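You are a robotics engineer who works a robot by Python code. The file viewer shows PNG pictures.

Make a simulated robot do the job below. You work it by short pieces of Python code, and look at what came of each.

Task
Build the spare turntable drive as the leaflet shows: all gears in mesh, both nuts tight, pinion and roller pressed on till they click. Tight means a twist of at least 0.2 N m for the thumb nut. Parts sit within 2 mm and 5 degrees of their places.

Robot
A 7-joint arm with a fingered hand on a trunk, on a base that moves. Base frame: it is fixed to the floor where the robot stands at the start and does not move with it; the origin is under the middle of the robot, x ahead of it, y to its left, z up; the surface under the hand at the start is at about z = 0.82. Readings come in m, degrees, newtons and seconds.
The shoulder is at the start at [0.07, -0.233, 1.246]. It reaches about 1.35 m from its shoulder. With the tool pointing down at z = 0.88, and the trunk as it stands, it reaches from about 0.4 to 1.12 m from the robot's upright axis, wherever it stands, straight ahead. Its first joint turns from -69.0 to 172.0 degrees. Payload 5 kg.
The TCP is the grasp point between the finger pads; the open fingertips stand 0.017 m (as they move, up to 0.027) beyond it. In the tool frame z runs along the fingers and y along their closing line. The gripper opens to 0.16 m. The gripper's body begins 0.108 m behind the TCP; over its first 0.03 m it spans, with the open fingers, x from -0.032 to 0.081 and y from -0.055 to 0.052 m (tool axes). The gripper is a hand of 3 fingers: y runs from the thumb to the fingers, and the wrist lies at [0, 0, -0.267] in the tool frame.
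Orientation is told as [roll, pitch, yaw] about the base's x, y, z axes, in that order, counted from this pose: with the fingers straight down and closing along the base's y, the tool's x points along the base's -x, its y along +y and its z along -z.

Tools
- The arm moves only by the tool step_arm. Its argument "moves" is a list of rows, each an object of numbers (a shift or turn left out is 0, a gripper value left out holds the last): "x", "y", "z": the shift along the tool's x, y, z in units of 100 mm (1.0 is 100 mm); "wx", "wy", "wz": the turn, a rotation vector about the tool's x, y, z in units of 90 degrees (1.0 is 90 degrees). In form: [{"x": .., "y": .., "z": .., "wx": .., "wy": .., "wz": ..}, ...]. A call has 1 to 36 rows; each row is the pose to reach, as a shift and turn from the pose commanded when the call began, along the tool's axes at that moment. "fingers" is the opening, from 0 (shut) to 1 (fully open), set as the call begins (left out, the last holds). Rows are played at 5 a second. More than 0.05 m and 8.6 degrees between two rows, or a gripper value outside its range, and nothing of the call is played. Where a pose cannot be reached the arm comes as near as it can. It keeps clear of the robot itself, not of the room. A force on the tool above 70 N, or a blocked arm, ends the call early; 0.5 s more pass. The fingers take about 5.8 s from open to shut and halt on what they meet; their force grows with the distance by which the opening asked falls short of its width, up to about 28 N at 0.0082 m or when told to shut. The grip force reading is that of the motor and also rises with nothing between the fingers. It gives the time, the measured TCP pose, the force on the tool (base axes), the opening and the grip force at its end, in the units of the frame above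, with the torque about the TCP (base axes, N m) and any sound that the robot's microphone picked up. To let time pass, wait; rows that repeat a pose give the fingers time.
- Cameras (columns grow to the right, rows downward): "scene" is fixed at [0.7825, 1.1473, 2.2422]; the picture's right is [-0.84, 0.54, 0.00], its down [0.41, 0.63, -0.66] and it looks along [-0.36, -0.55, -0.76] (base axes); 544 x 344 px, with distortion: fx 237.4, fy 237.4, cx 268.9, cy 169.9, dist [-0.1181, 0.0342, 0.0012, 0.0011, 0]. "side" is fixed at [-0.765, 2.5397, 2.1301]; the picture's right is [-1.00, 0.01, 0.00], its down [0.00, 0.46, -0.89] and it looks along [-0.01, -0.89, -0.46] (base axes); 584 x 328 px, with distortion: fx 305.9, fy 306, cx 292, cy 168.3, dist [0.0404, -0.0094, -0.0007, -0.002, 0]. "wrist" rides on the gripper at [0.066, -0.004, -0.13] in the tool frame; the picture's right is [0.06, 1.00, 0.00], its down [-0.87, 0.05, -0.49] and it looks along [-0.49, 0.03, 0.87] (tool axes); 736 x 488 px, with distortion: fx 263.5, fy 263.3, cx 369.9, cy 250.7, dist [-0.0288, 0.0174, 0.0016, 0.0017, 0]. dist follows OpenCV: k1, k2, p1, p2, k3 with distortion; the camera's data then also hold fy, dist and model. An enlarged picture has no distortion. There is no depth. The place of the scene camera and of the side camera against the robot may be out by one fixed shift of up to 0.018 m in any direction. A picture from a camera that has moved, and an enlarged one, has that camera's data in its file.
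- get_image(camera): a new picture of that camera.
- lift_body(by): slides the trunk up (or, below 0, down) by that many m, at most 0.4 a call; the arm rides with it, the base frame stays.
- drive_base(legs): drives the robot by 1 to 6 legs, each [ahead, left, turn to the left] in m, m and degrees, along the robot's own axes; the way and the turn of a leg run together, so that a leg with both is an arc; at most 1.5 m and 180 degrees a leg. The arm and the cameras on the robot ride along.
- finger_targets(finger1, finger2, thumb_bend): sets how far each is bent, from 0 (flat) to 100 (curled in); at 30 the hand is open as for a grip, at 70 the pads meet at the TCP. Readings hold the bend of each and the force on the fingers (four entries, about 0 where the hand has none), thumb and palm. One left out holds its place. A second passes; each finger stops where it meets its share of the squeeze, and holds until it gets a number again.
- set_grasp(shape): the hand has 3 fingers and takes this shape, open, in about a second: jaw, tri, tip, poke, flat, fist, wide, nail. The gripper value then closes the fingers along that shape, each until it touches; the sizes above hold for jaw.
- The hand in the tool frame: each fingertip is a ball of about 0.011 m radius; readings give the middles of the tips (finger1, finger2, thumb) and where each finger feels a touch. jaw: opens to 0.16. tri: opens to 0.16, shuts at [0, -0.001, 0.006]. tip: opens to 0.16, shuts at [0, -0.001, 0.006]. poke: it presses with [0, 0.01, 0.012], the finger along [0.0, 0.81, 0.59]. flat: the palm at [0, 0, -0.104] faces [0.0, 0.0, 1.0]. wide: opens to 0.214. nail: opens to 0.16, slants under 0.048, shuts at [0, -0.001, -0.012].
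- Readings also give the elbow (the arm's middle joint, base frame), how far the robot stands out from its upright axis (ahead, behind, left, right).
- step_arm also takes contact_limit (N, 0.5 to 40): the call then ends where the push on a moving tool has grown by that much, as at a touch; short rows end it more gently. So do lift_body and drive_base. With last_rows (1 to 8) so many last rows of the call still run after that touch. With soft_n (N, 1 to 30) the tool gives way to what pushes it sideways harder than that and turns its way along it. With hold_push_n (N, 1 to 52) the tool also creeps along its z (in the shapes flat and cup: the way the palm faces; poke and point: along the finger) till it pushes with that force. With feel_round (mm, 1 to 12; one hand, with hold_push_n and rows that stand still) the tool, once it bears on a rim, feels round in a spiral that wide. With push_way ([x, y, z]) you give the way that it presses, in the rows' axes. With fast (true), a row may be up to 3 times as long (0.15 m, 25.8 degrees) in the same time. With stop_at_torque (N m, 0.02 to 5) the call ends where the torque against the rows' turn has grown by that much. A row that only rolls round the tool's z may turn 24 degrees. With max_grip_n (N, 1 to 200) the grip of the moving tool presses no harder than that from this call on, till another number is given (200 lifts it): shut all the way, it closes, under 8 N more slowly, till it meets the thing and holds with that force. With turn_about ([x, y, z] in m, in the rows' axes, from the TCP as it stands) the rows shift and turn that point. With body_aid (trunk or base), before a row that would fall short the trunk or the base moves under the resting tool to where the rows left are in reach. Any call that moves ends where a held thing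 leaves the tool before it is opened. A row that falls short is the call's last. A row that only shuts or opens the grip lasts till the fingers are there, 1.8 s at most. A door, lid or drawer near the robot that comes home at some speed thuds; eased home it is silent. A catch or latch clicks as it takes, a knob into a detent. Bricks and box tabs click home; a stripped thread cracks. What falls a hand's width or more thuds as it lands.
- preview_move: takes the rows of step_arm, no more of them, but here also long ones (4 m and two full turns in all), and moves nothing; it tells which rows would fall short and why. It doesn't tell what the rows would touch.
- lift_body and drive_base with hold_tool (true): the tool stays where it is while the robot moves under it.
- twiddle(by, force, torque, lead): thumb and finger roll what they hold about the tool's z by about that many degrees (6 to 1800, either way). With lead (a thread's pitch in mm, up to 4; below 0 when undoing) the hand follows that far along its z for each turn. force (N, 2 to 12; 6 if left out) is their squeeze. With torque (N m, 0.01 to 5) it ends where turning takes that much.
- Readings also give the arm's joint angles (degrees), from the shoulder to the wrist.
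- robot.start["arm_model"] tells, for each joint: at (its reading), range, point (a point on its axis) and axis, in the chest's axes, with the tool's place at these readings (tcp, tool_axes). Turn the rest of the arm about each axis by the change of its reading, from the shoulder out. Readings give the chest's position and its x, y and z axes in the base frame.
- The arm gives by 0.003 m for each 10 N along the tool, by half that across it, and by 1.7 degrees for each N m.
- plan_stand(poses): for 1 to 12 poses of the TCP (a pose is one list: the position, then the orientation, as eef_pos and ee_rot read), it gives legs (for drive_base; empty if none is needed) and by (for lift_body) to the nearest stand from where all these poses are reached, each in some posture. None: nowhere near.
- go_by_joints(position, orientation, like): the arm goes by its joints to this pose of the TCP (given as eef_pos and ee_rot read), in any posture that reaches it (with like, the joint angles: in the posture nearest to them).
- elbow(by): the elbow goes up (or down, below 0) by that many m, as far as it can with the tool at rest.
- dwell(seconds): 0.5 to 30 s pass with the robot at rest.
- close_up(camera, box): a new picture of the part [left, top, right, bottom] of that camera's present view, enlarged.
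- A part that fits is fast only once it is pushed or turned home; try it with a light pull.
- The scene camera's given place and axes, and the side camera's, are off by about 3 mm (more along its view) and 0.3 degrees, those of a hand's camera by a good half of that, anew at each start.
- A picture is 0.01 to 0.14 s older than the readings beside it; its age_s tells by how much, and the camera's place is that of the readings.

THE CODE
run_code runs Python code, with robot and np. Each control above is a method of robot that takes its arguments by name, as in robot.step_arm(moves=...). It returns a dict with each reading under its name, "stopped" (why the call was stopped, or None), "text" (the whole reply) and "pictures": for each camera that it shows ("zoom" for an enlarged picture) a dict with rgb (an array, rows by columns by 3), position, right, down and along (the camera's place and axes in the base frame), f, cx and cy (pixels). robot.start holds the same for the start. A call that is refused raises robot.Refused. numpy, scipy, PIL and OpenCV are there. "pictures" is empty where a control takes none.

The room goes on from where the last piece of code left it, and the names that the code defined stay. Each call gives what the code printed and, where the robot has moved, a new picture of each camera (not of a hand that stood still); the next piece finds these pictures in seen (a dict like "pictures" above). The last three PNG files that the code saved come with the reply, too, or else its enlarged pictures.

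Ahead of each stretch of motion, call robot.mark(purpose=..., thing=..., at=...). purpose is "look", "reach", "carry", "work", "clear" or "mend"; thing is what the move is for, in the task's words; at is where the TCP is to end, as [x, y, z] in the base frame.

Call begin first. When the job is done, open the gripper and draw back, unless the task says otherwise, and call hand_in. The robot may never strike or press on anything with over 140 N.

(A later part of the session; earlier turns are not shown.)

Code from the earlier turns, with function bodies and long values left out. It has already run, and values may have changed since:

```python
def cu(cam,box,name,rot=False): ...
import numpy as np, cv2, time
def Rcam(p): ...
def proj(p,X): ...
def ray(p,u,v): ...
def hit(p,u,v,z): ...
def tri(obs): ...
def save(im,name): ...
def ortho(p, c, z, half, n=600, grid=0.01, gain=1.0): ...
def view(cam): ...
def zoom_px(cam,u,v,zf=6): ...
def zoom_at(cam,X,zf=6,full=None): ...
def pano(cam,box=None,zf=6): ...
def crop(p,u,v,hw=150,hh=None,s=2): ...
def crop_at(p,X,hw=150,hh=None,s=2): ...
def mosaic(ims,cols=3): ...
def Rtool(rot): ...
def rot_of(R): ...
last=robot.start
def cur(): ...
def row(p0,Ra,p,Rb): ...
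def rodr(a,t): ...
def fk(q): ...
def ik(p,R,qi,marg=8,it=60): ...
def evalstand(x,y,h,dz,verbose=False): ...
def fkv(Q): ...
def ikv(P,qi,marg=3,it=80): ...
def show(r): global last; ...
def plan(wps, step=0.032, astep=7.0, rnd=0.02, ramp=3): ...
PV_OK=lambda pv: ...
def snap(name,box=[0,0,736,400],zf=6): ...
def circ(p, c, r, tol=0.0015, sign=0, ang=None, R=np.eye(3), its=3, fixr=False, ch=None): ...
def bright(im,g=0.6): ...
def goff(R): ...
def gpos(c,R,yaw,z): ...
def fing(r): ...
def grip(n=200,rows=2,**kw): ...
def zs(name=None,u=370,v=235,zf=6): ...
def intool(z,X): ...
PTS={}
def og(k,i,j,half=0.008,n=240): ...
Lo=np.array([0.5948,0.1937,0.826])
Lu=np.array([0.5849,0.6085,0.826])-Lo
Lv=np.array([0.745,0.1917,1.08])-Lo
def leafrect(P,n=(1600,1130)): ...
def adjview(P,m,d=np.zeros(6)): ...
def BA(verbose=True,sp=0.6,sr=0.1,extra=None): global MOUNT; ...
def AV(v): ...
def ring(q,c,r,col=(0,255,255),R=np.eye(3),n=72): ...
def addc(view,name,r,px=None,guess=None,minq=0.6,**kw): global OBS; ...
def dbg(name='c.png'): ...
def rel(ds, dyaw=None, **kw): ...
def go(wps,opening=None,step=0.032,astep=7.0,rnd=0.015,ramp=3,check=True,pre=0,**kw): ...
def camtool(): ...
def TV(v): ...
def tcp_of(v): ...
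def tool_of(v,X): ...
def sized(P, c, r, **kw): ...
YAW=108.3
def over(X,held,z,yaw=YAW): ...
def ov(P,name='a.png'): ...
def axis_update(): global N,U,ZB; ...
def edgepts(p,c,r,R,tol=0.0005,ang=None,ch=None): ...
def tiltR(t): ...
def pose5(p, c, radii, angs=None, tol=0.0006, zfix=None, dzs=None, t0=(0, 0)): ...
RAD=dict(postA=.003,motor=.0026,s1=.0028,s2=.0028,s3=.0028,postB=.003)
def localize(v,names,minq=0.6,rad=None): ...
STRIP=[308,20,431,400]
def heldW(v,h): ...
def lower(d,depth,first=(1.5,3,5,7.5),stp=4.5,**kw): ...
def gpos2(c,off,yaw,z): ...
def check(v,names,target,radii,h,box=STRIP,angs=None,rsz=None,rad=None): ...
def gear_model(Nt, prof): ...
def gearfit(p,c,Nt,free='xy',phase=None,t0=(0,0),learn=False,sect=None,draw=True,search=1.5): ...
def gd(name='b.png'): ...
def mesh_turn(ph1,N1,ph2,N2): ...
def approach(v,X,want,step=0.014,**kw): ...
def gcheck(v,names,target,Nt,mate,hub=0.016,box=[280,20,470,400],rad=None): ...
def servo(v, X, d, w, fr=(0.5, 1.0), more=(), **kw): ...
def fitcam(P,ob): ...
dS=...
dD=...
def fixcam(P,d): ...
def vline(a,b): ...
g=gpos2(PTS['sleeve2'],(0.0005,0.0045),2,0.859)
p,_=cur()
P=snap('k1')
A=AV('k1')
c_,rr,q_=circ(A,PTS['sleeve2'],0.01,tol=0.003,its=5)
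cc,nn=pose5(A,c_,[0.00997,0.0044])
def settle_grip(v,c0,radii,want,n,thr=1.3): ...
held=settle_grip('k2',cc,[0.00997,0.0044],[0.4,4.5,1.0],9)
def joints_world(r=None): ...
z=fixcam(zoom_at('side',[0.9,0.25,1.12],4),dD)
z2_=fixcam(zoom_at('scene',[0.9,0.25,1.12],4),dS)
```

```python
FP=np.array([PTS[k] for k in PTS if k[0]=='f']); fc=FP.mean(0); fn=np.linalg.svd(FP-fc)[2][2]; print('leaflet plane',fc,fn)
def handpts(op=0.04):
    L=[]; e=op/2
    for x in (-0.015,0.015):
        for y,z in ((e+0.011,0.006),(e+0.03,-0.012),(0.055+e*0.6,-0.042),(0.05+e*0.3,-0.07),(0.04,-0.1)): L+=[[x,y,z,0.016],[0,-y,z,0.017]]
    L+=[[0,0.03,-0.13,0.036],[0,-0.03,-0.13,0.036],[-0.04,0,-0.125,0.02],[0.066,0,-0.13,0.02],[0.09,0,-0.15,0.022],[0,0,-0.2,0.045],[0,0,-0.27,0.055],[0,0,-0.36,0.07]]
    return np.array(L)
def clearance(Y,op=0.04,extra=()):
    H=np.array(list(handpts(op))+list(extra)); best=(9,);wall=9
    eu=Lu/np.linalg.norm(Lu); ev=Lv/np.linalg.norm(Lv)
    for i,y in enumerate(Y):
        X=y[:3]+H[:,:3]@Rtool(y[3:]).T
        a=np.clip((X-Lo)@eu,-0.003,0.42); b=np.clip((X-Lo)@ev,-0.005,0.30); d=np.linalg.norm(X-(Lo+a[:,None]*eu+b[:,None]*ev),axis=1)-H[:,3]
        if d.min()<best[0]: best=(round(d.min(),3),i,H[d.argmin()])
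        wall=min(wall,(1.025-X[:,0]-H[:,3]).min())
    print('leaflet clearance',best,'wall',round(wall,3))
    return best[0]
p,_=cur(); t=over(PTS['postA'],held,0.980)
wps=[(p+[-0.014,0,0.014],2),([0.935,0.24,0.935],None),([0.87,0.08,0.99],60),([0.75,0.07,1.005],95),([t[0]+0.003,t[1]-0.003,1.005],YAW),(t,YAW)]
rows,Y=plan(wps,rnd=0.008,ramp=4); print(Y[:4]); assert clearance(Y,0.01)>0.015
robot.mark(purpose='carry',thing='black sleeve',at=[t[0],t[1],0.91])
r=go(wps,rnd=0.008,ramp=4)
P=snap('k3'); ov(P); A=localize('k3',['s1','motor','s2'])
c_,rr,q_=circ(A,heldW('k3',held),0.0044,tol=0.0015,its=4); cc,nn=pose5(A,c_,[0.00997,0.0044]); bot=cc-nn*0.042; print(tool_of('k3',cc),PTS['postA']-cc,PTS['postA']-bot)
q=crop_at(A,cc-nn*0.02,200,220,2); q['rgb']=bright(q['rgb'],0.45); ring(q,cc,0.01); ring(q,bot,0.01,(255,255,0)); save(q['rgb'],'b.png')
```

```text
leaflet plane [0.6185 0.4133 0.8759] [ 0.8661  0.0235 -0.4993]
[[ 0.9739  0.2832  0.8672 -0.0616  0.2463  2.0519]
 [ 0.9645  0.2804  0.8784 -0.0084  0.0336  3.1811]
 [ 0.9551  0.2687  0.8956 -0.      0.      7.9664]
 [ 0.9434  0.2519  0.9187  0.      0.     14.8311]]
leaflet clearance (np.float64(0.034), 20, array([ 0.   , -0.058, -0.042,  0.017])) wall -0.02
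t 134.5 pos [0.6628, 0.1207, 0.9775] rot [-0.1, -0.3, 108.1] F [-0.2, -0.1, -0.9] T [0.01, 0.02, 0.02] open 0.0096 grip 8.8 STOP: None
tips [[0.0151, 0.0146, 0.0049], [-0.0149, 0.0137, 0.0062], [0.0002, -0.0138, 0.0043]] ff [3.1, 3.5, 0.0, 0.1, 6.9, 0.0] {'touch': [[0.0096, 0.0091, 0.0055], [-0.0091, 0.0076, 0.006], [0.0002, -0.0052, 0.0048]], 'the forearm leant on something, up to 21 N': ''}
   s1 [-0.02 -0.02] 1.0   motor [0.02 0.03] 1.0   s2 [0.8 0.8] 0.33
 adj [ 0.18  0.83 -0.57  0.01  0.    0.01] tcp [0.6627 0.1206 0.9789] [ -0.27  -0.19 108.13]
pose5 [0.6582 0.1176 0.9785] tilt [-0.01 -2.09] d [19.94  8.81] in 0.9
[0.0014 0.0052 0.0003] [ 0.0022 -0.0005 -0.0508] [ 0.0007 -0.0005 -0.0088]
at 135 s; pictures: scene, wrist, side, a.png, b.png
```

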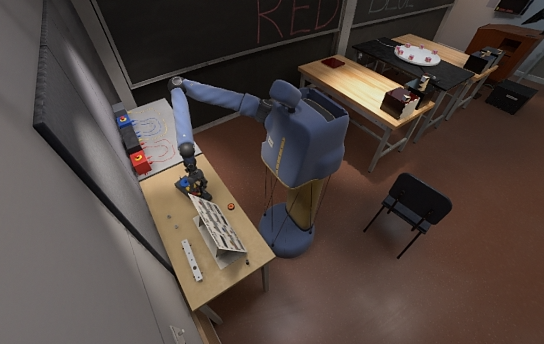

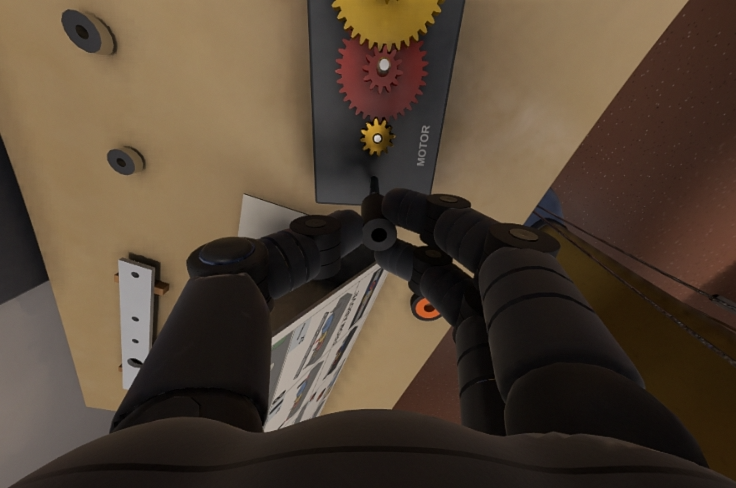

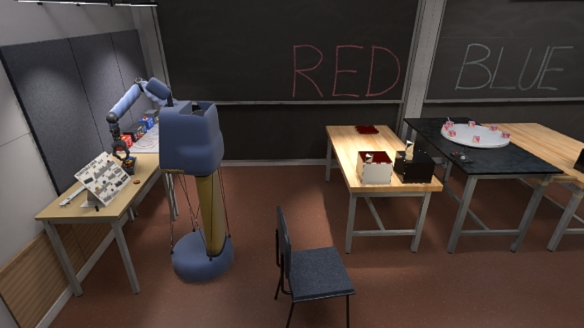

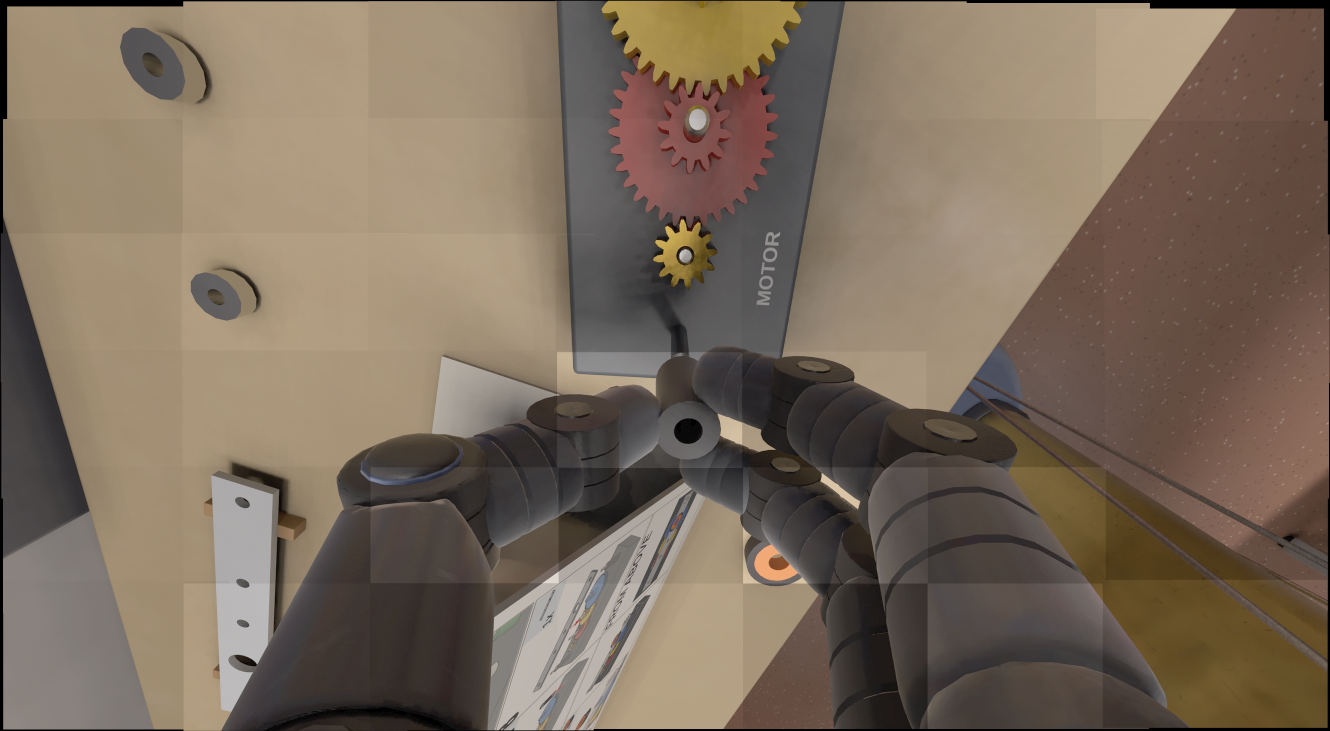

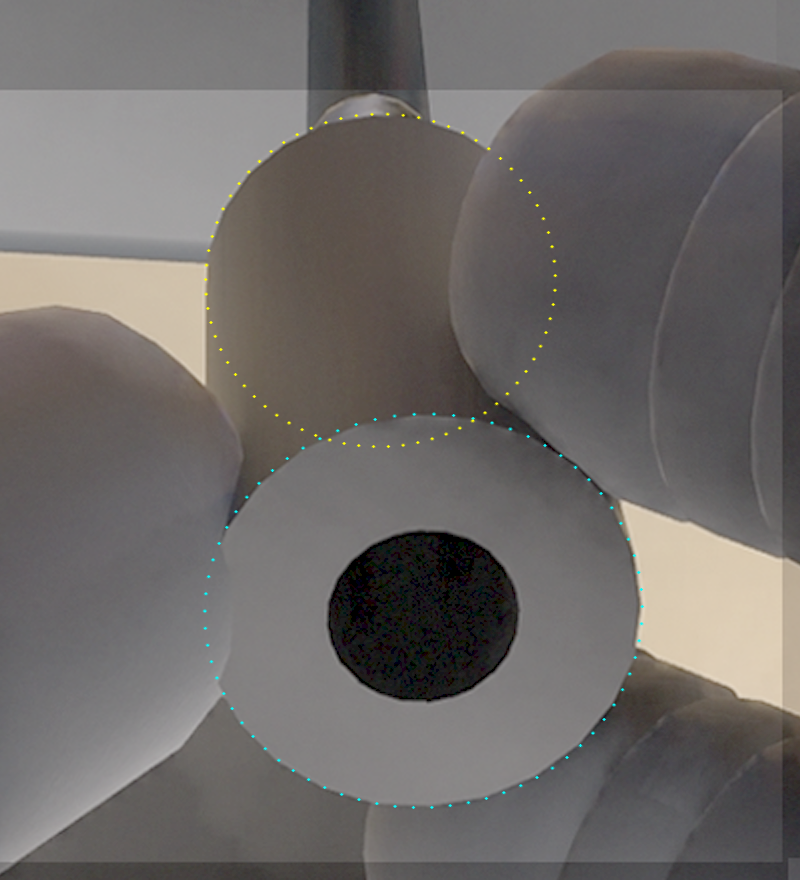

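```python
def thread(b,a,gap,depth,L,**kw):
    zz=list(np.linspace(0,gap+3,int(np.ceil((gap+3)/2.5))+1)[1:]); zz+=list(np.linspace(zz[-1],depth-2,int(np.ceil((depth-2-zz[-1])/4.8))+1)[1:])+[depth]
    f=np.clip((np.array(zz)-gap-2)/L,0,1)
    return rel([[b[0]+(a[0]-b[0])*k,b[1]+(a[1]-b[1])*k,-z] for z,k in zip(zz,f)],**kw)
r=thread([0.6,-0.5],[2.0,-0.5],8.8,68.6,25,contact_limit=5)
P=snap('k4',STRIP); A=localize('k4',['s1','motor','postA'])
print(circ(A,heldW('k4',held),0.01,tol=0.002,its=4),PTS['postA'])
save(bright(crop_at(TV('k4'),[0,0.004,0.0],350,350,0.8)['rgb'],0.5),'a.png')
```

```text
t 136.8 pos [0.6644, 0.12, 0.9574] rot [-0.2, -0.3, 108.0] F [0.2, -1.2, 0.0] T [0.01, 0.03, 0.03] open 0.0099 grip 9.0 STOP: stopped in row 9: the force on the tool changed by as much as was asked; the commanded pose now lies on the row's line, as far along as the tool got
tips [[0.0151, 0.0146, 0.0049], [-0.0145, 0.0131, 0.006], [0.0002, -0.0138, 0.0043]] ff [3.8, 4.1, 0.0, 0.1, 7.3, 0.0] {'touch': [[0.0089, 0.0094, 0.0048], [-0.0085, 0.0079, 0.006], [-0.0001, -0.005, 0.0046]], 'stopped in row 9': "the force on the tool changed by as much as was asked; the commanded pose now lies on the row's line, as far along as the tool got"}
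   s1 [ 0.02 -0.01] 1.0   motor [-0.03  0.04] 0.98   postA [-0.06 -0.3 ] 0.29
 adj [-0.35  0.09 -1.04 -0.01 -0.   -0.01] tcp [0.6647 0.1197 0.9579] [ -0.18  -0.26 108.06]
(array([0.6604, 0.1169, 0.9575]), np.float64(0.010006140323515484), 0.8166666666666667) [0.6604 0.1171 0.9277]
at 137 s; pictures: scene, wrist, side, a.png
```

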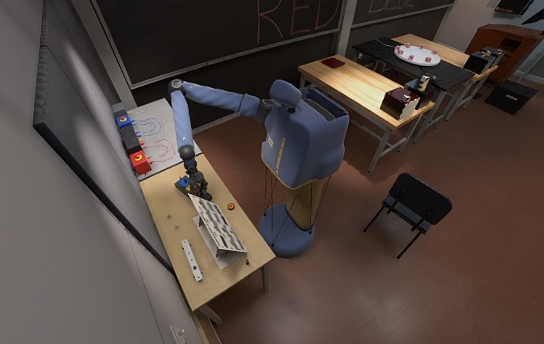

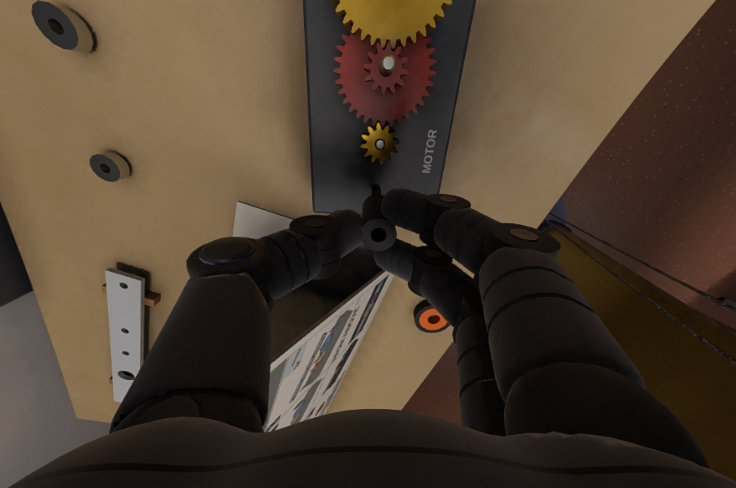

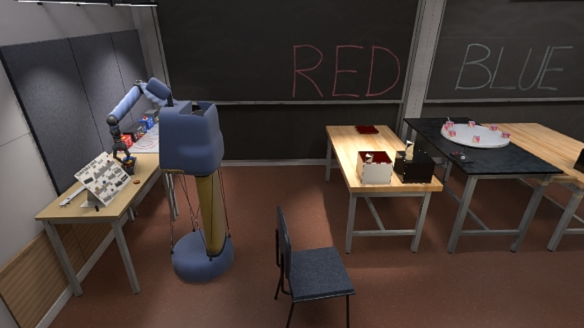

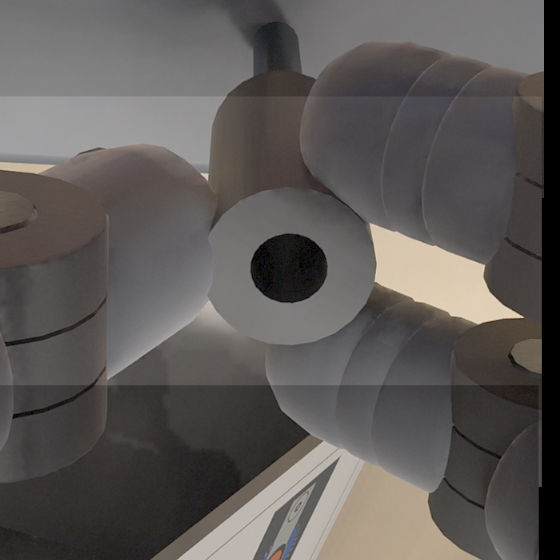

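```python
r=lower([0,0],47.6,first=(2,5),contact_limit=6)
P=snap('k4',STRIP); A=localize('k4',['s1','motor','postA'])
print(circ(A,heldW('k4',held),0.01,tol=0.002,its=4),PTS['postA'])
save(bright(crop_at(TV('k4'),[0,0.004,0.0],350,350,0.8)['rgb'],0.5),'a.png')
```

```text
t 139.6 pos [0.6649, 0.1193, 0.9112] rot [-0.2, -0.3, 108.0] F [-0.4, 1.1, 2.6] T [0.01, -0.02, 0.03] open 0.0099 grip 8.8 STOP: None
tips [[0.0151, 0.0146, 0.0049], [-0.0145, 0.0131, 0.006], [0.0002, -0.0138, 0.0043]] ff [3.9, 4.6, 0.0, 0.0, 7.3, 0.0] {'touch': [[0.0086, 0.0089, 0.0058], [-0.009, 0.0079, 0.0062], [0.0002, -0.0045, 0.0041]]}
   s1 [ 0.01 -0.01] 1.0   motor [-0.    0.06] 0.87   postA [-0.01 -0.02] 1.0
 adj [-1.49 -0.19 -0.58 -0.03  0.02 -0.01] tcp [0.6651 0.1198 0.9096] [ -0.24  -0.27 108.05]
(array([0.6608, 0.1172, 0.9092]), np.float64(0.010049638116890506), 0.6833333333333333) [0.6604 0.1171 0.9277]
at 140 s; pictures: scene, wrist, side, a.png
```

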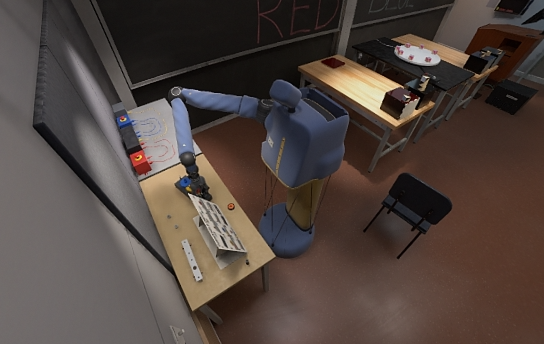

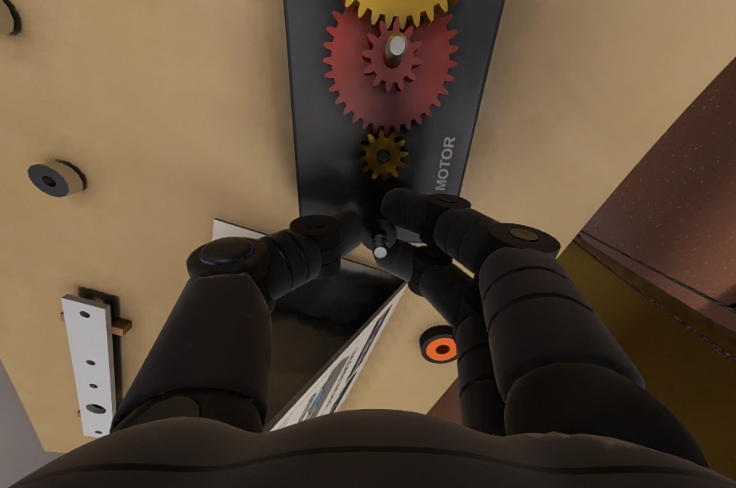

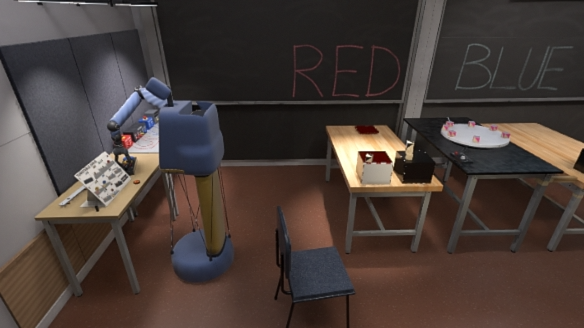

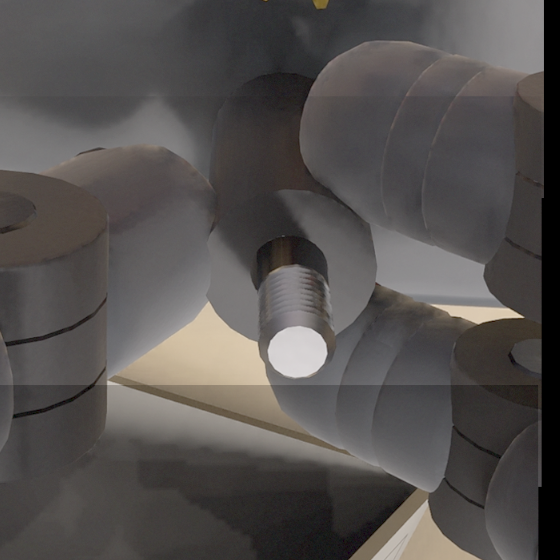

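```python
p,_=cur(); g=gpos2(PTS['sleeve1'],(0.0005,0.0045),90,0.862)
wps=[([p[0],p[1],0.97],YAW),([0.54,0.14,0.975],None),([0.53,0.63,0.95],None),([g[0]-0.005,g[1]+0.004,0.93],90),([g[0],g[1],0.895],90)]
rows,Y=plan(wps,step=0.038,ramp=4); assert clearance(Y,0.036)>0.015
robot.mark(purpose='clear',thing='black sleeve',at=[p[0],p[1],0.97])
r=rel([[0,0,0.6]],opening=0.034)
robot.mark(purpose='reach',thing='black sleeve',at=g.tolist())
r=go(wps,step=0.038,ramp=4)
z=zs('m1',v=215); save(bright(z['rgb'],0.5),'a.png')
A=AV('m1'); c_,rr,q_=circ(A,PTS['sleeve1']+[0,0,0.001],0.01,tol=0.003,its=5); print(c_,rr,q_); cc,nn=pose5(A,c_,[0.00997,0.0044]); print(tool_of('m1',cc))
```

```text
leaflet clearance (np.float64(0.029), 3, array([ 0.    , -0.0658, -0.042 ,  0.017 ])) wall 0.281
t 140.7 pos [0.6656, 0.1189, 0.9104] rot [-0.2, -0.3, 108.0] F [0.7, -0.2, -0.4] T [0.04, 0.01, 0.01] open 0.0347 grip 0.0 STOP: None
tips [[0.0148, 0.0279, 0.0065], [-0.0152, 0.0277, 0.0057], [0.0, -0.0281, 0.0036]] ff [0.1, 0.0, 0.0, 0.0, 0.0, 0.0] {}
t 146.7 pos [0.6212, 0.6653, 0.895] rot [0.1, 0.3, 90.4] F [0.0, -0.4, -0.3] T [0.05, -0.04, -0.01] open 0.035 grip 0.0 STOP: None
tips [[0.0151, 0.0276, 0.0065], [-0.0143, 0.0277, 0.0054], [-0.0001, -0.0288, 0.0035]] ff [0.0, 0.0, 0.1, 0.1, 0.0, 0.0] {}
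[0.6205 0.667  0.8596] 0.010020763314480763 0.9833333333333333
pose5 [0.6205 0.6667 0.8604] tilt [-0.14  0.03] d [19.94  8.86] in 0.98
[0.0011 0.002  0.0344]
at 147 s; pictures: scene, wrist, side, a.png
```

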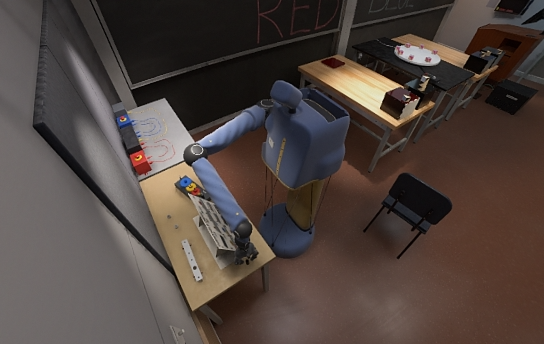

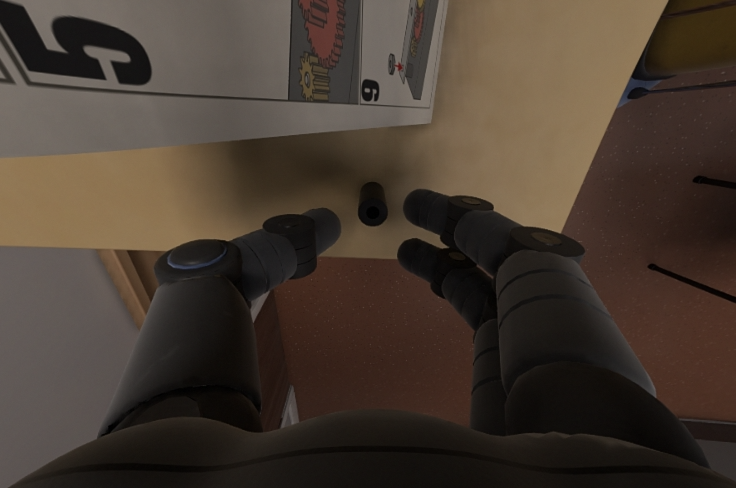

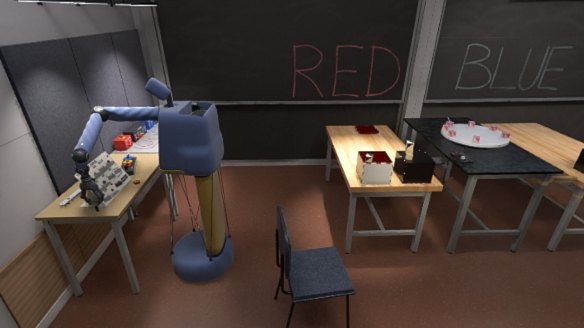

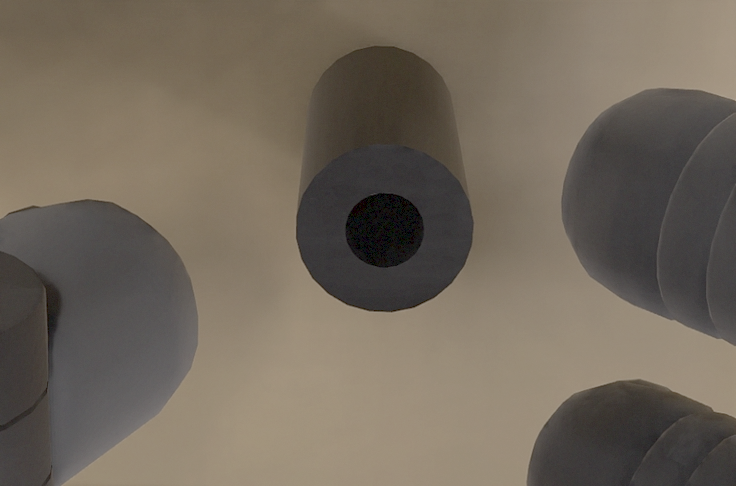

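```python
r=approach('m1',cc,[0.4,4.8,4.5],step=0.015)
assert 'leant' not in r['text']
held=settle_grip('m2',cc,[0.00997,0.0044],[0.4,4.8,4.5],8)
```

```text
shift [  2.7361  -0.8212 -29.8744]
t 148.1 pos [0.6234, 0.6666, 0.8627] rot [0.1, 0.3, 90.3] F [-0.4, 0.0, 0.3] T [-0.02, 0.0, -0.04] open 0.035 grip 0.1 STOP: None
tips [[0.0151, 0.0276, 0.0065], [-0.0143, 0.0277, 0.0054], [-0.0001, -0.0288, 0.0035]] ff [0.0, 0.0, 0.0, 0.0, 0.1, 0.1] {}
pose5 [0.62   0.6667 0.8605] tilt [-0.13 -0.04] d [19.94  8.85] in 0.96
[0.0013 0.0038 0.0031]
residual [ 0.9667 -0.9302  1.4147]
t 150.2 pos [0.6229, 0.6659, 0.8649] rot [0.1, 0.4, 90.4] F [-0.7, 0.3, -0.1] T [-0.05, -0.02, 0.03] open 0.0073 grip 7.7 STOP: None
tips [[0.0154, 0.0119, 0.0065], [-0.015, 0.0152, 0.0068], [-0.0005, -0.0144, 0.003]] ff [3.7, 3.7, 0.1, 0.0, 6.8, 0.1] {'mean force': [-0.1, -0.01, 0.22], 'touch': [[0.0072, 0.0078, 0.006], [-0.0095, 0.0106, 0.0055], [-0.0012, -0.0062, 0.0042]]}
pose5 [0.6197 0.6672 0.8599] tilt [-0.19 -1.79] d [19.94  8.84] in 0.82
[-0.0009  0.0041  0.0037]
at 150 s; pictures: scene, wrist, side, a.png
```

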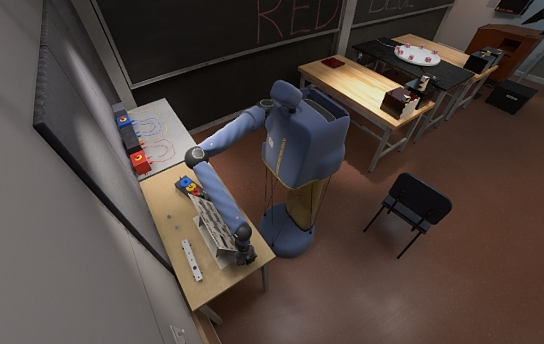

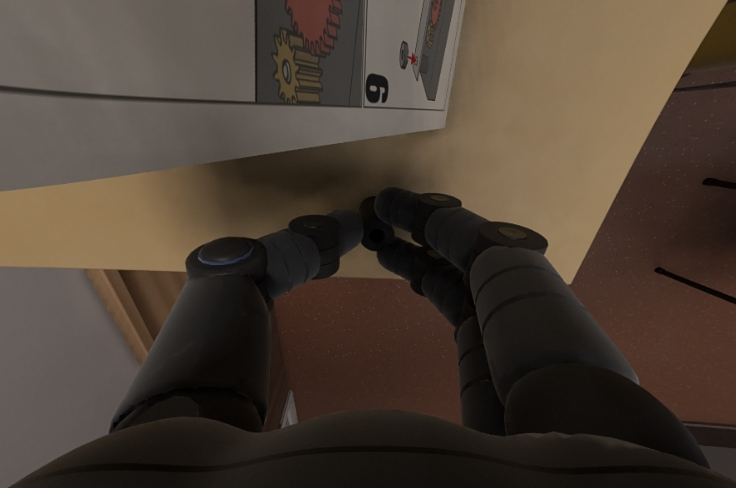

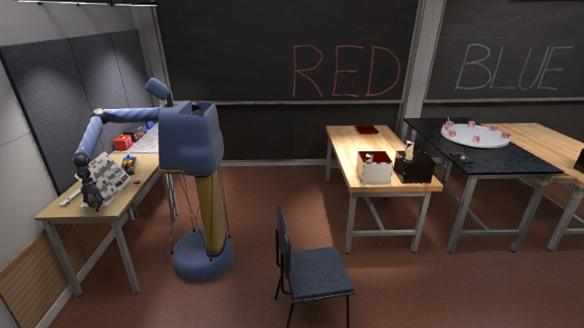

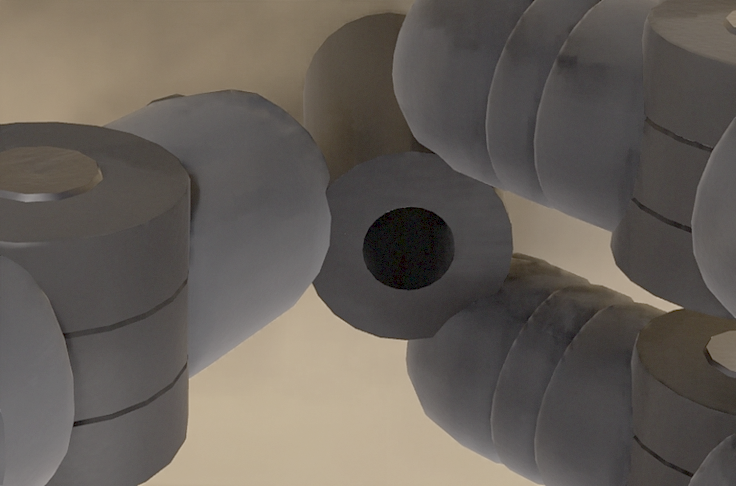

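```python
p,_=cur(); yw=131; t=over(PTS['postB'],held+[0,-0.001,0],0.982,yw)
wps=[(p+[-0.004,0.002,0.045],90),([0.53,0.62,0.93],None),([0.54,0.13,0.98],None),([t[0]-0.015,t[1]+0.012,1.012],yw),([t[0],t[1],1.003],yw),(t,yw)]
rows,Y=plan(wps,step=0.038,ramp=4,rnd=0.012); print(len(rows)); assert clearance(Y,0.01)>0.015
robot.mark(purpose='carry',thing='black sleeve',at=[t[0],t[1],0.914])
r=go(wps,step=0.038,ramp=4,rnd=0.012)
P=snap('m3'); ov(P)
A=AV('m3')
c_,rr,q_=circ(A,heldW('m3',held),0.0044,tol=0.0015,its=4); cc,nn=pose5(A,c_,[0.00997,0.0044]); bot=cc-nn*0.042; print(tool_of('m3',cc),PTS['postB']-cc,PTS['postB']-bot)
q=crop_at(A,cc-nn*0.03,200,260,1.6); q['rgb']=bright(q['rgb'],0.45); ring(q,cc,0.01); ring(q,bot,0.01,(255,255,0)); ring(q,[*PTS['postB'][:2],ZB],0.004,(255,0,0),n=24); save(q['rgb'],'b.png')
```

```text
29
leaflet clearance (np.float64(0.023), 0, array([0.015, 0.016, 0.006, 0.016])) wall 0.202
t 157.2 pos [0.7406, -0.1203, 0.9797] rot [-0.1, -0.1, 130.6] F [-0.1, 0.8, 0.9] T [-0.01, 0.0, -0.01] open 0.0072 grip 6.1 STOP: None
tips [[0.0154, 0.0119, 0.0065], [-0.015, 0.0152, 0.0068], [0.0006, -0.0149, 0.005]] ff [2.9, 3.4, 0.0, 0.0, 5.4, 0.0] {'touch': [[0.0066, 0.008, 0.0059], [-0.0088, 0.0096, 0.0059], [-0.0009, -0.0058, 0.0051]]}
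pose5 [ 0.7371 -0.1227  0.9758] tilt [ 2.19 -0.57] d [19.94  8.82] in 0.82
[-0.0008  0.0038  0.0038] [ 0.0022  0.0017 -0.048 ] [ 0.0018  0.0001 -0.006 ]
at 157 s; pictures: scene, wrist, side, a.png, b.png
```

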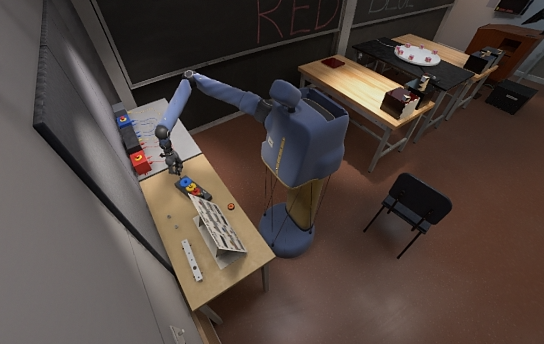

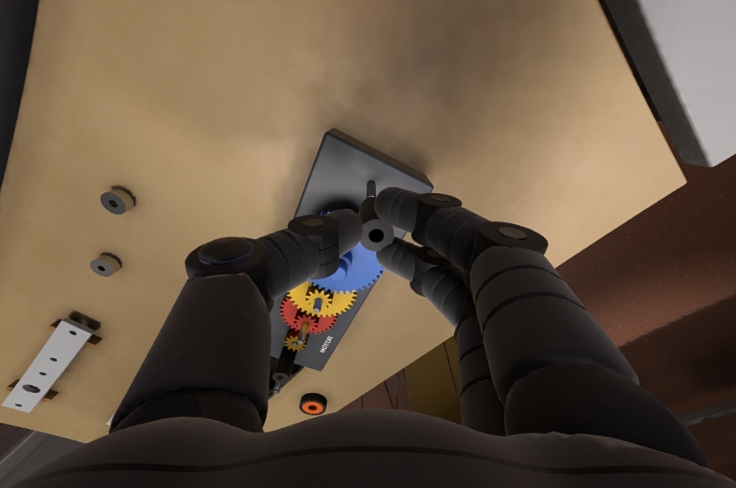

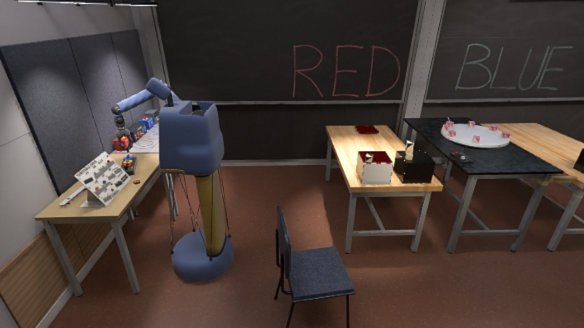

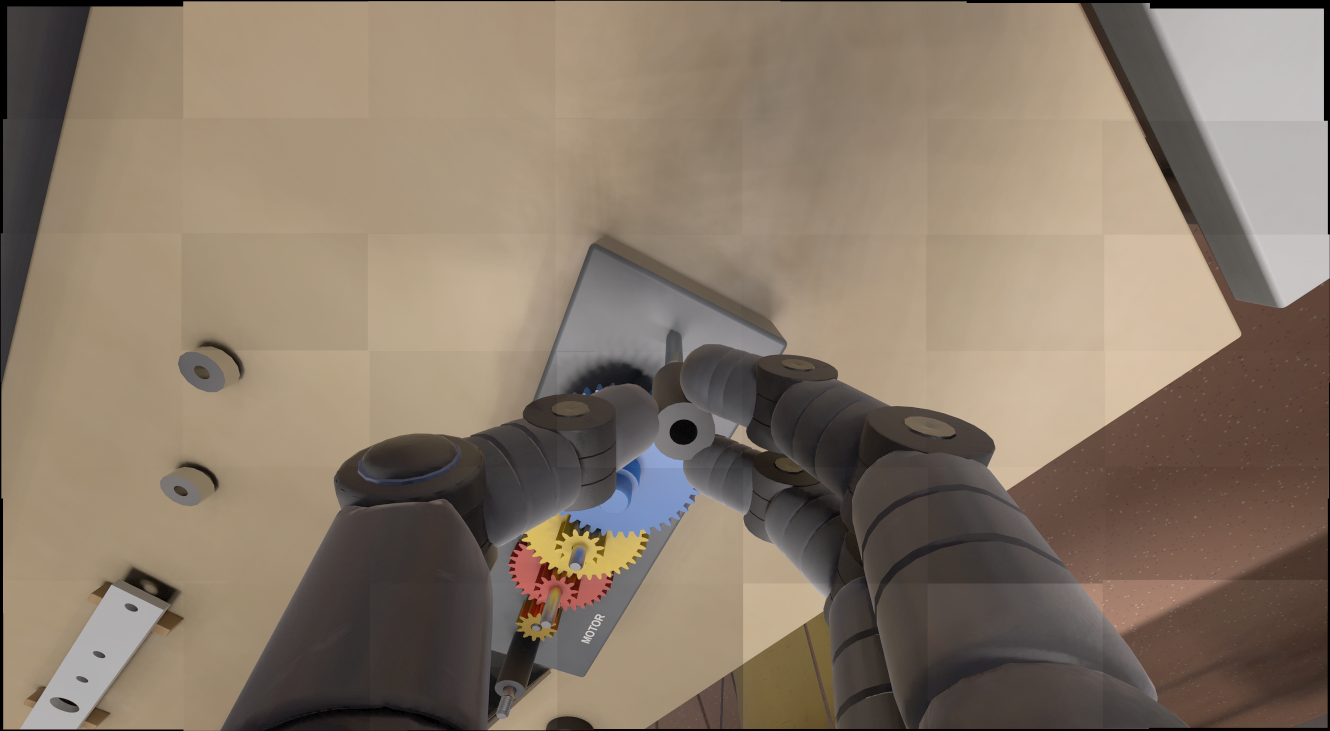

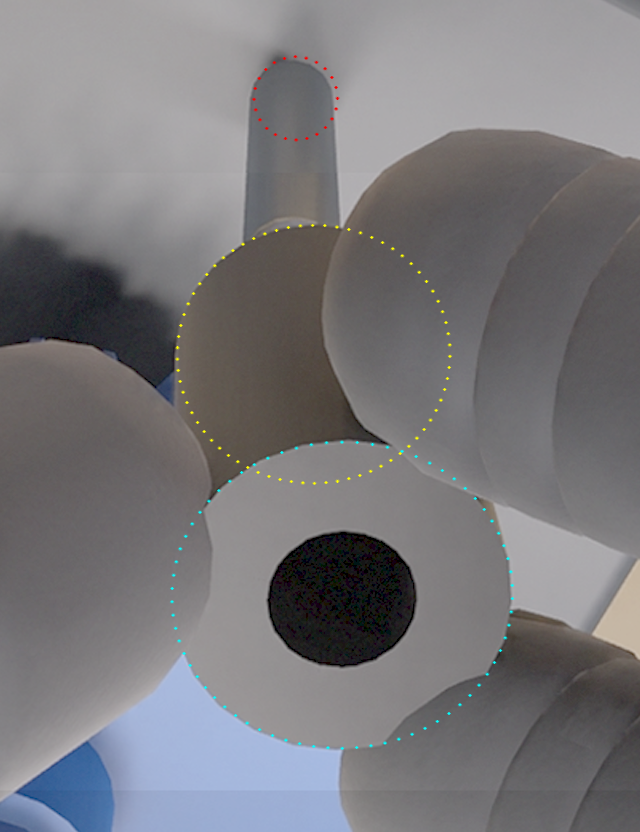

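```python
PTS['footB']=np.array([*PTS['postB'][:2],ZB]); RAD.update(footB=0.004,nut1=0.0043,nut2=0.0043)
A=localize('m3',['footB','s2','s1','nut1','nut2'],minq=0.45)
c_,rr,q_=circ(A,heldW('m3',held),0.0044,tol=0.0015,its=4); cc,nn=pose5(A,c_,[0.00997,0.0044]); bot=cc-nn*0.042
b2=circ(A,bot,0.00997,tol=0.0005,ang=np.arange(-60,50,3),fixr=True); print(b2,bot)
a=(PTS['postB']-cc)*1000; b=(PTS['postB']-b2[0])*1000; print(a,b)
```

```text
footB [-0.07  0.22] 0.55   s2 [ 0.05 -0.01] 0.9   s1 [0.08 0.01] 0.9   nut1 [0.02 0.15] 1.0   nut2 [0.13 0.24] 0.93
 adj [ 0.17 -0.37  0.67 -0.06  0.03 -0.03] tcp [ 0.7407 -0.1213  0.9802] [ -0.21  -0.13 130.61]
pose5 [ 0.7372 -0.1232  0.9764] tilt [ 2.12 -0.54] d [19.94  8.82] in 0.82
(array([ 0.7377, -0.1215,  0.9344]), 0.00997, 0.918918918918919) [ 0.7376 -0.1216  0.9344]
[  2.0704   2.1618 -48.6441] [ 1.5974  0.5414 -6.6748]
at 157 s; pictures: none, as the robot has not moved
```

```python
r=thread([1.2,0.5],[1.6,1.8],6.7,65.5,25,contact_limit=7)
P=snap('m4',[250,150,450,400]); A=localize('m4',['postB','s2','s1'])
print(circ(A,heldW('m4',held),0.01,tol=0.002,its=4),PTS['postB'])
save(bright(crop_at(TV('m4'),[0,0.004,0.0],450,350,0.8)['rgb'],0.5),'a.png')
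```

```text
t 159.5 pos [0.7447, -0.1183, 0.9606] rot [-0.1, -0.1, 130.6] F [-0.3, -0.1, 0.2] T [-0.02, 0.02, 0.01] open 0.0076 grip 5.7 STOP: stopped in row 9: the force on the tool changed by as much as was asked; the commanded pose now lies on the row's line, as far along as the tool got
tips [[0.0147, 0.0109, 0.0067], [-0.015, 0.0152, 0.0068], [0.0001, -0.016, 0.0038]] ff [3.5, 4.6, 0.1, 0.1, 5.3, 0.0] {'touch': [[0.0068, 0.0078, 0.0068], [-0.0095, 0.0084, 0.0062], [-0.001, -0.0067, 0.0038]], 'stopped in row 9': "the force on the tool changed by as much as was asked; the commanded pose now lies on the row's line, as far along as the tool got"}
   postB [ 0.01 -0.07] 0.28   s2 [-0.05  0.04] 0.88   s1 [ 0.05 -0.01] 0.91
 adj [-0.1  -0.86 -0.61 -0.02 -0.    0.02] tcp [ 0.7432 -0.1185  0.9599] [ -0.25  -0.19 130.6 ]
(array([ 0.7395, -0.12  ,  0.9562]), np.float64(0.010036150977367039), 0.6916666666666667) [ 0.7393 -0.121   0.9278]
at 159 s; pictures: scene, wrist, side, a.png
```

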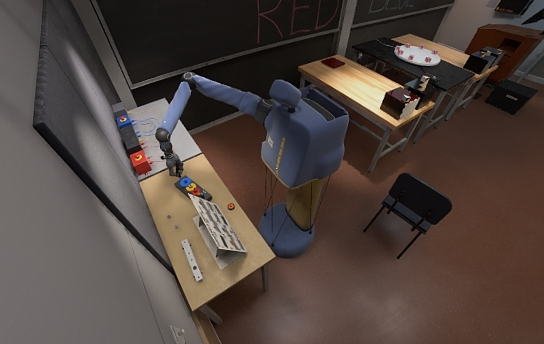

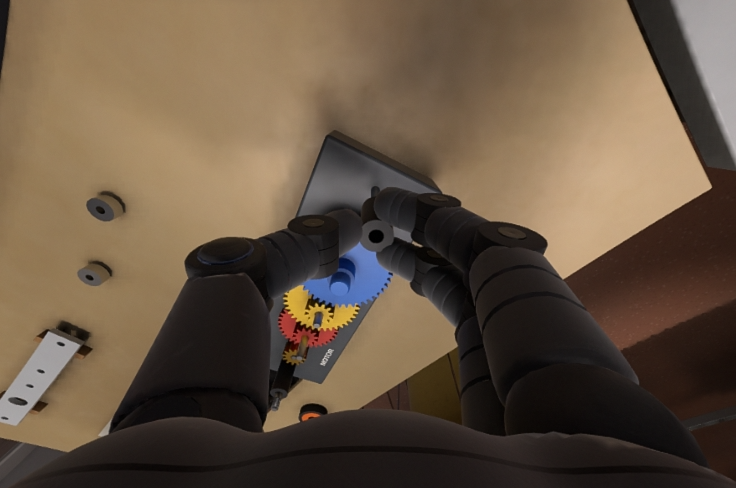

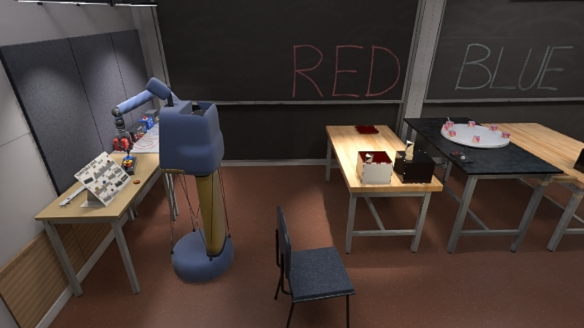

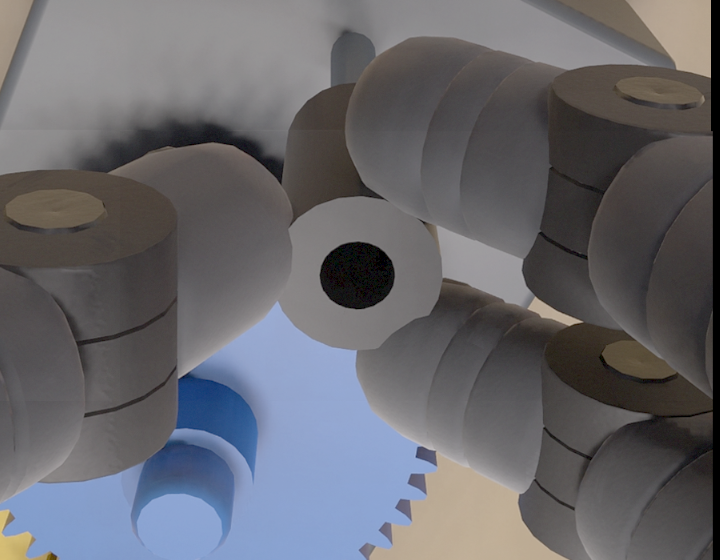

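```python
r=lower([-0.3,-0.7],45,first=(1.5,3.5,6),contact_limit=7)
P=snap('m4',[250,150,450,400]); A=localize('m4',['postB','s2','s1'])
print(circ(A,heldW('m4',held),0.01,tol=0.002,its=4),PTS['postB'])
save(bright(crop_at(TV('m4'),[0,0.004,0.0],450,350,0.8)['rgb'],0.5),'a.png')
```

```text
t 162.3 pos [0.7426, -0.1186, 0.9152] rot [-0.1, -0.1, 130.6] F [1.1, -0.1, -1.1] T [0.0, 0.0, 0.0] open 0.0076 grip 6.0 STOP: None
tips [[0.0147, 0.0109, 0.0067], [-0.015, 0.0152, 0.0068], [0.0001, -0.016, 0.0038]] ff [3.5, 4.0, 0.0, 0.0, 5.5, 0.0] {'touch': [[0.0065, 0.0077, 0.0064], [-0.0089, 0.0094, 0.0056], [-0.001, -0.0055, 0.0038]]}
   postB [-0.04  0.  ] 1.0   s2 [ 0.09 -0.02] 0.98   s1 [0.8 0.8] 0.33
 adj [-0.51 -0.75  0.41  0.02  0.02  0.08] tcp [ 0.7422 -0.1195  0.9151] [ -0.28  -0.16 130.63]
(array([ 0.7386, -0.1209,  0.9114]), np.float64(0.010031349022945144), 0.6333333333333333) [ 0.7393 -0.121   0.9278]
at 162 s; pictures: scene, wrist, side, a.png
```

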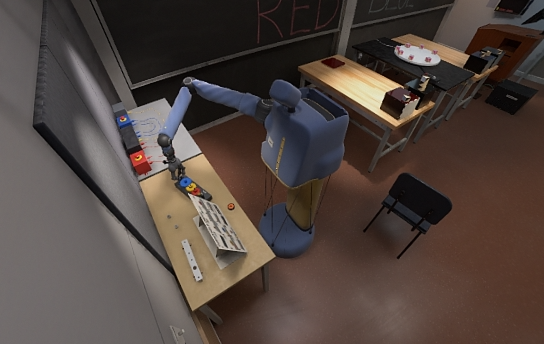

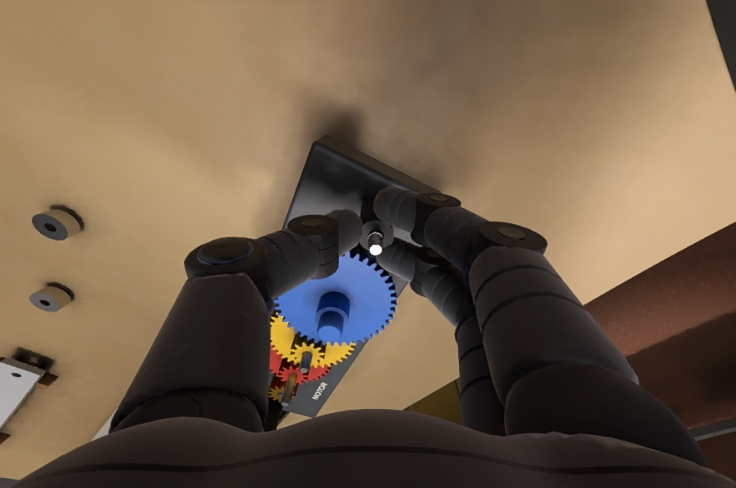

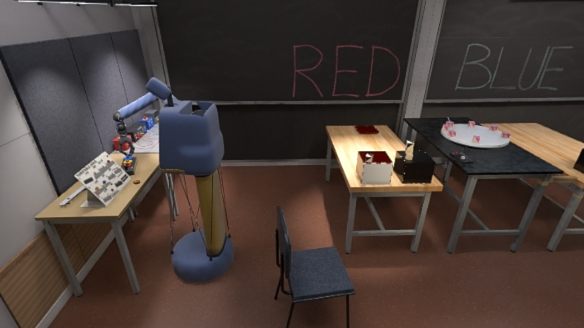

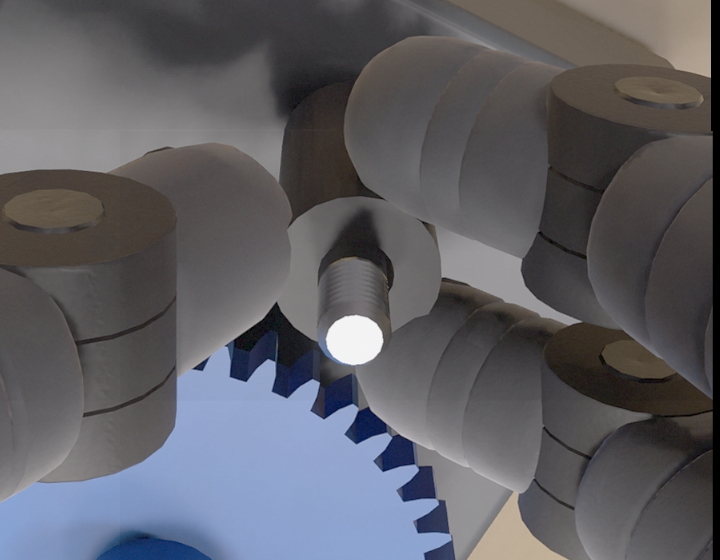

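```python
robot.mark(purpose='clear',thing='black sleeve',at=[0.742,-0.119,0.97])
r=rel([[0.2,0,0]],opening=0.018)
P=snap('m5',[250,150,450,400]); A=localize('m5',['postB','s2'])
print(circ(A,[*PTS['postB'][:2],ZB+0.042],0.01,tol=0.001,its=4),PTS['postB'])
save(bright(crop_at(TV('m5'),[0,0.004,0.0],450,350,0.6)['rgb'],0.5),'a.png')
A=localize('k1',['nut1','nut2','h1','sleeve2'],rad=dict(h1=0.0047,sleeve2=0.0044))
im1=bright(ortho(A,[0.897,0.40],0.8376,0.09,900,0.01))[250:650]
A=AV('k3'); im2=bright(ortho(A,[0.90,0.53],0.8376,0.09,900,0.01))[250:650]
save(np.vstack([im1,im2]),'b.png')
q=crop_at(AV('w5'),PTS['h1']-[0,0.01,0.005],230,130,2.2); q['rgb']=bright(q['rgb']); save(q['rgb'],'c.png')
```

```text
t 163.5 pos [0.7427, -0.1191, 0.9157] rot [-0.1, -0.1, 130.6] F [0.5, 1.1, -0.3] T [-0.01, 0.01, -0.01] open 0.0176 grip 0.0 STOP: None
tips [[0.0157, 0.0207, 0.0075], [-0.015, 0.0186, 0.0067], [0.0001, -0.0203, 0.0051]] ff [0.0, 0.1, 0.0, 0.0, 0.0, 0.1] {}
   postB [-0.03  0.  ] 1.0   s2 [ 0.09 -0.  ] 0.97
 adj [-0.47 -0.84  0.4   0.02  0.02  0.08] tcp [ 0.7423 -0.12    0.9156] [ -0.3   -0.15 130.62]
(array([ 0.7388, -0.1211,  0.9097]), np.float64(0.010006532575053574), 0.8416666666666667) [ 0.7393 -0.121   0.9278]
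   nut1 [-0.01  0.05] 1.0   nut2 [-0.06 -0.11] 1.0   h1 [ 0.06 -0.04] 1.0   sleeve2 [0.01 0.17] 1.0
 adj [ 0.8  -1.21  0.33 -0.   -0.02  0.  ] tcp [0.9708 0.284  0.898 ] [-0.1   0.36  2.04]
at 164 s; pictures: scene, wrist, side, a.png, b.png, c.png
```

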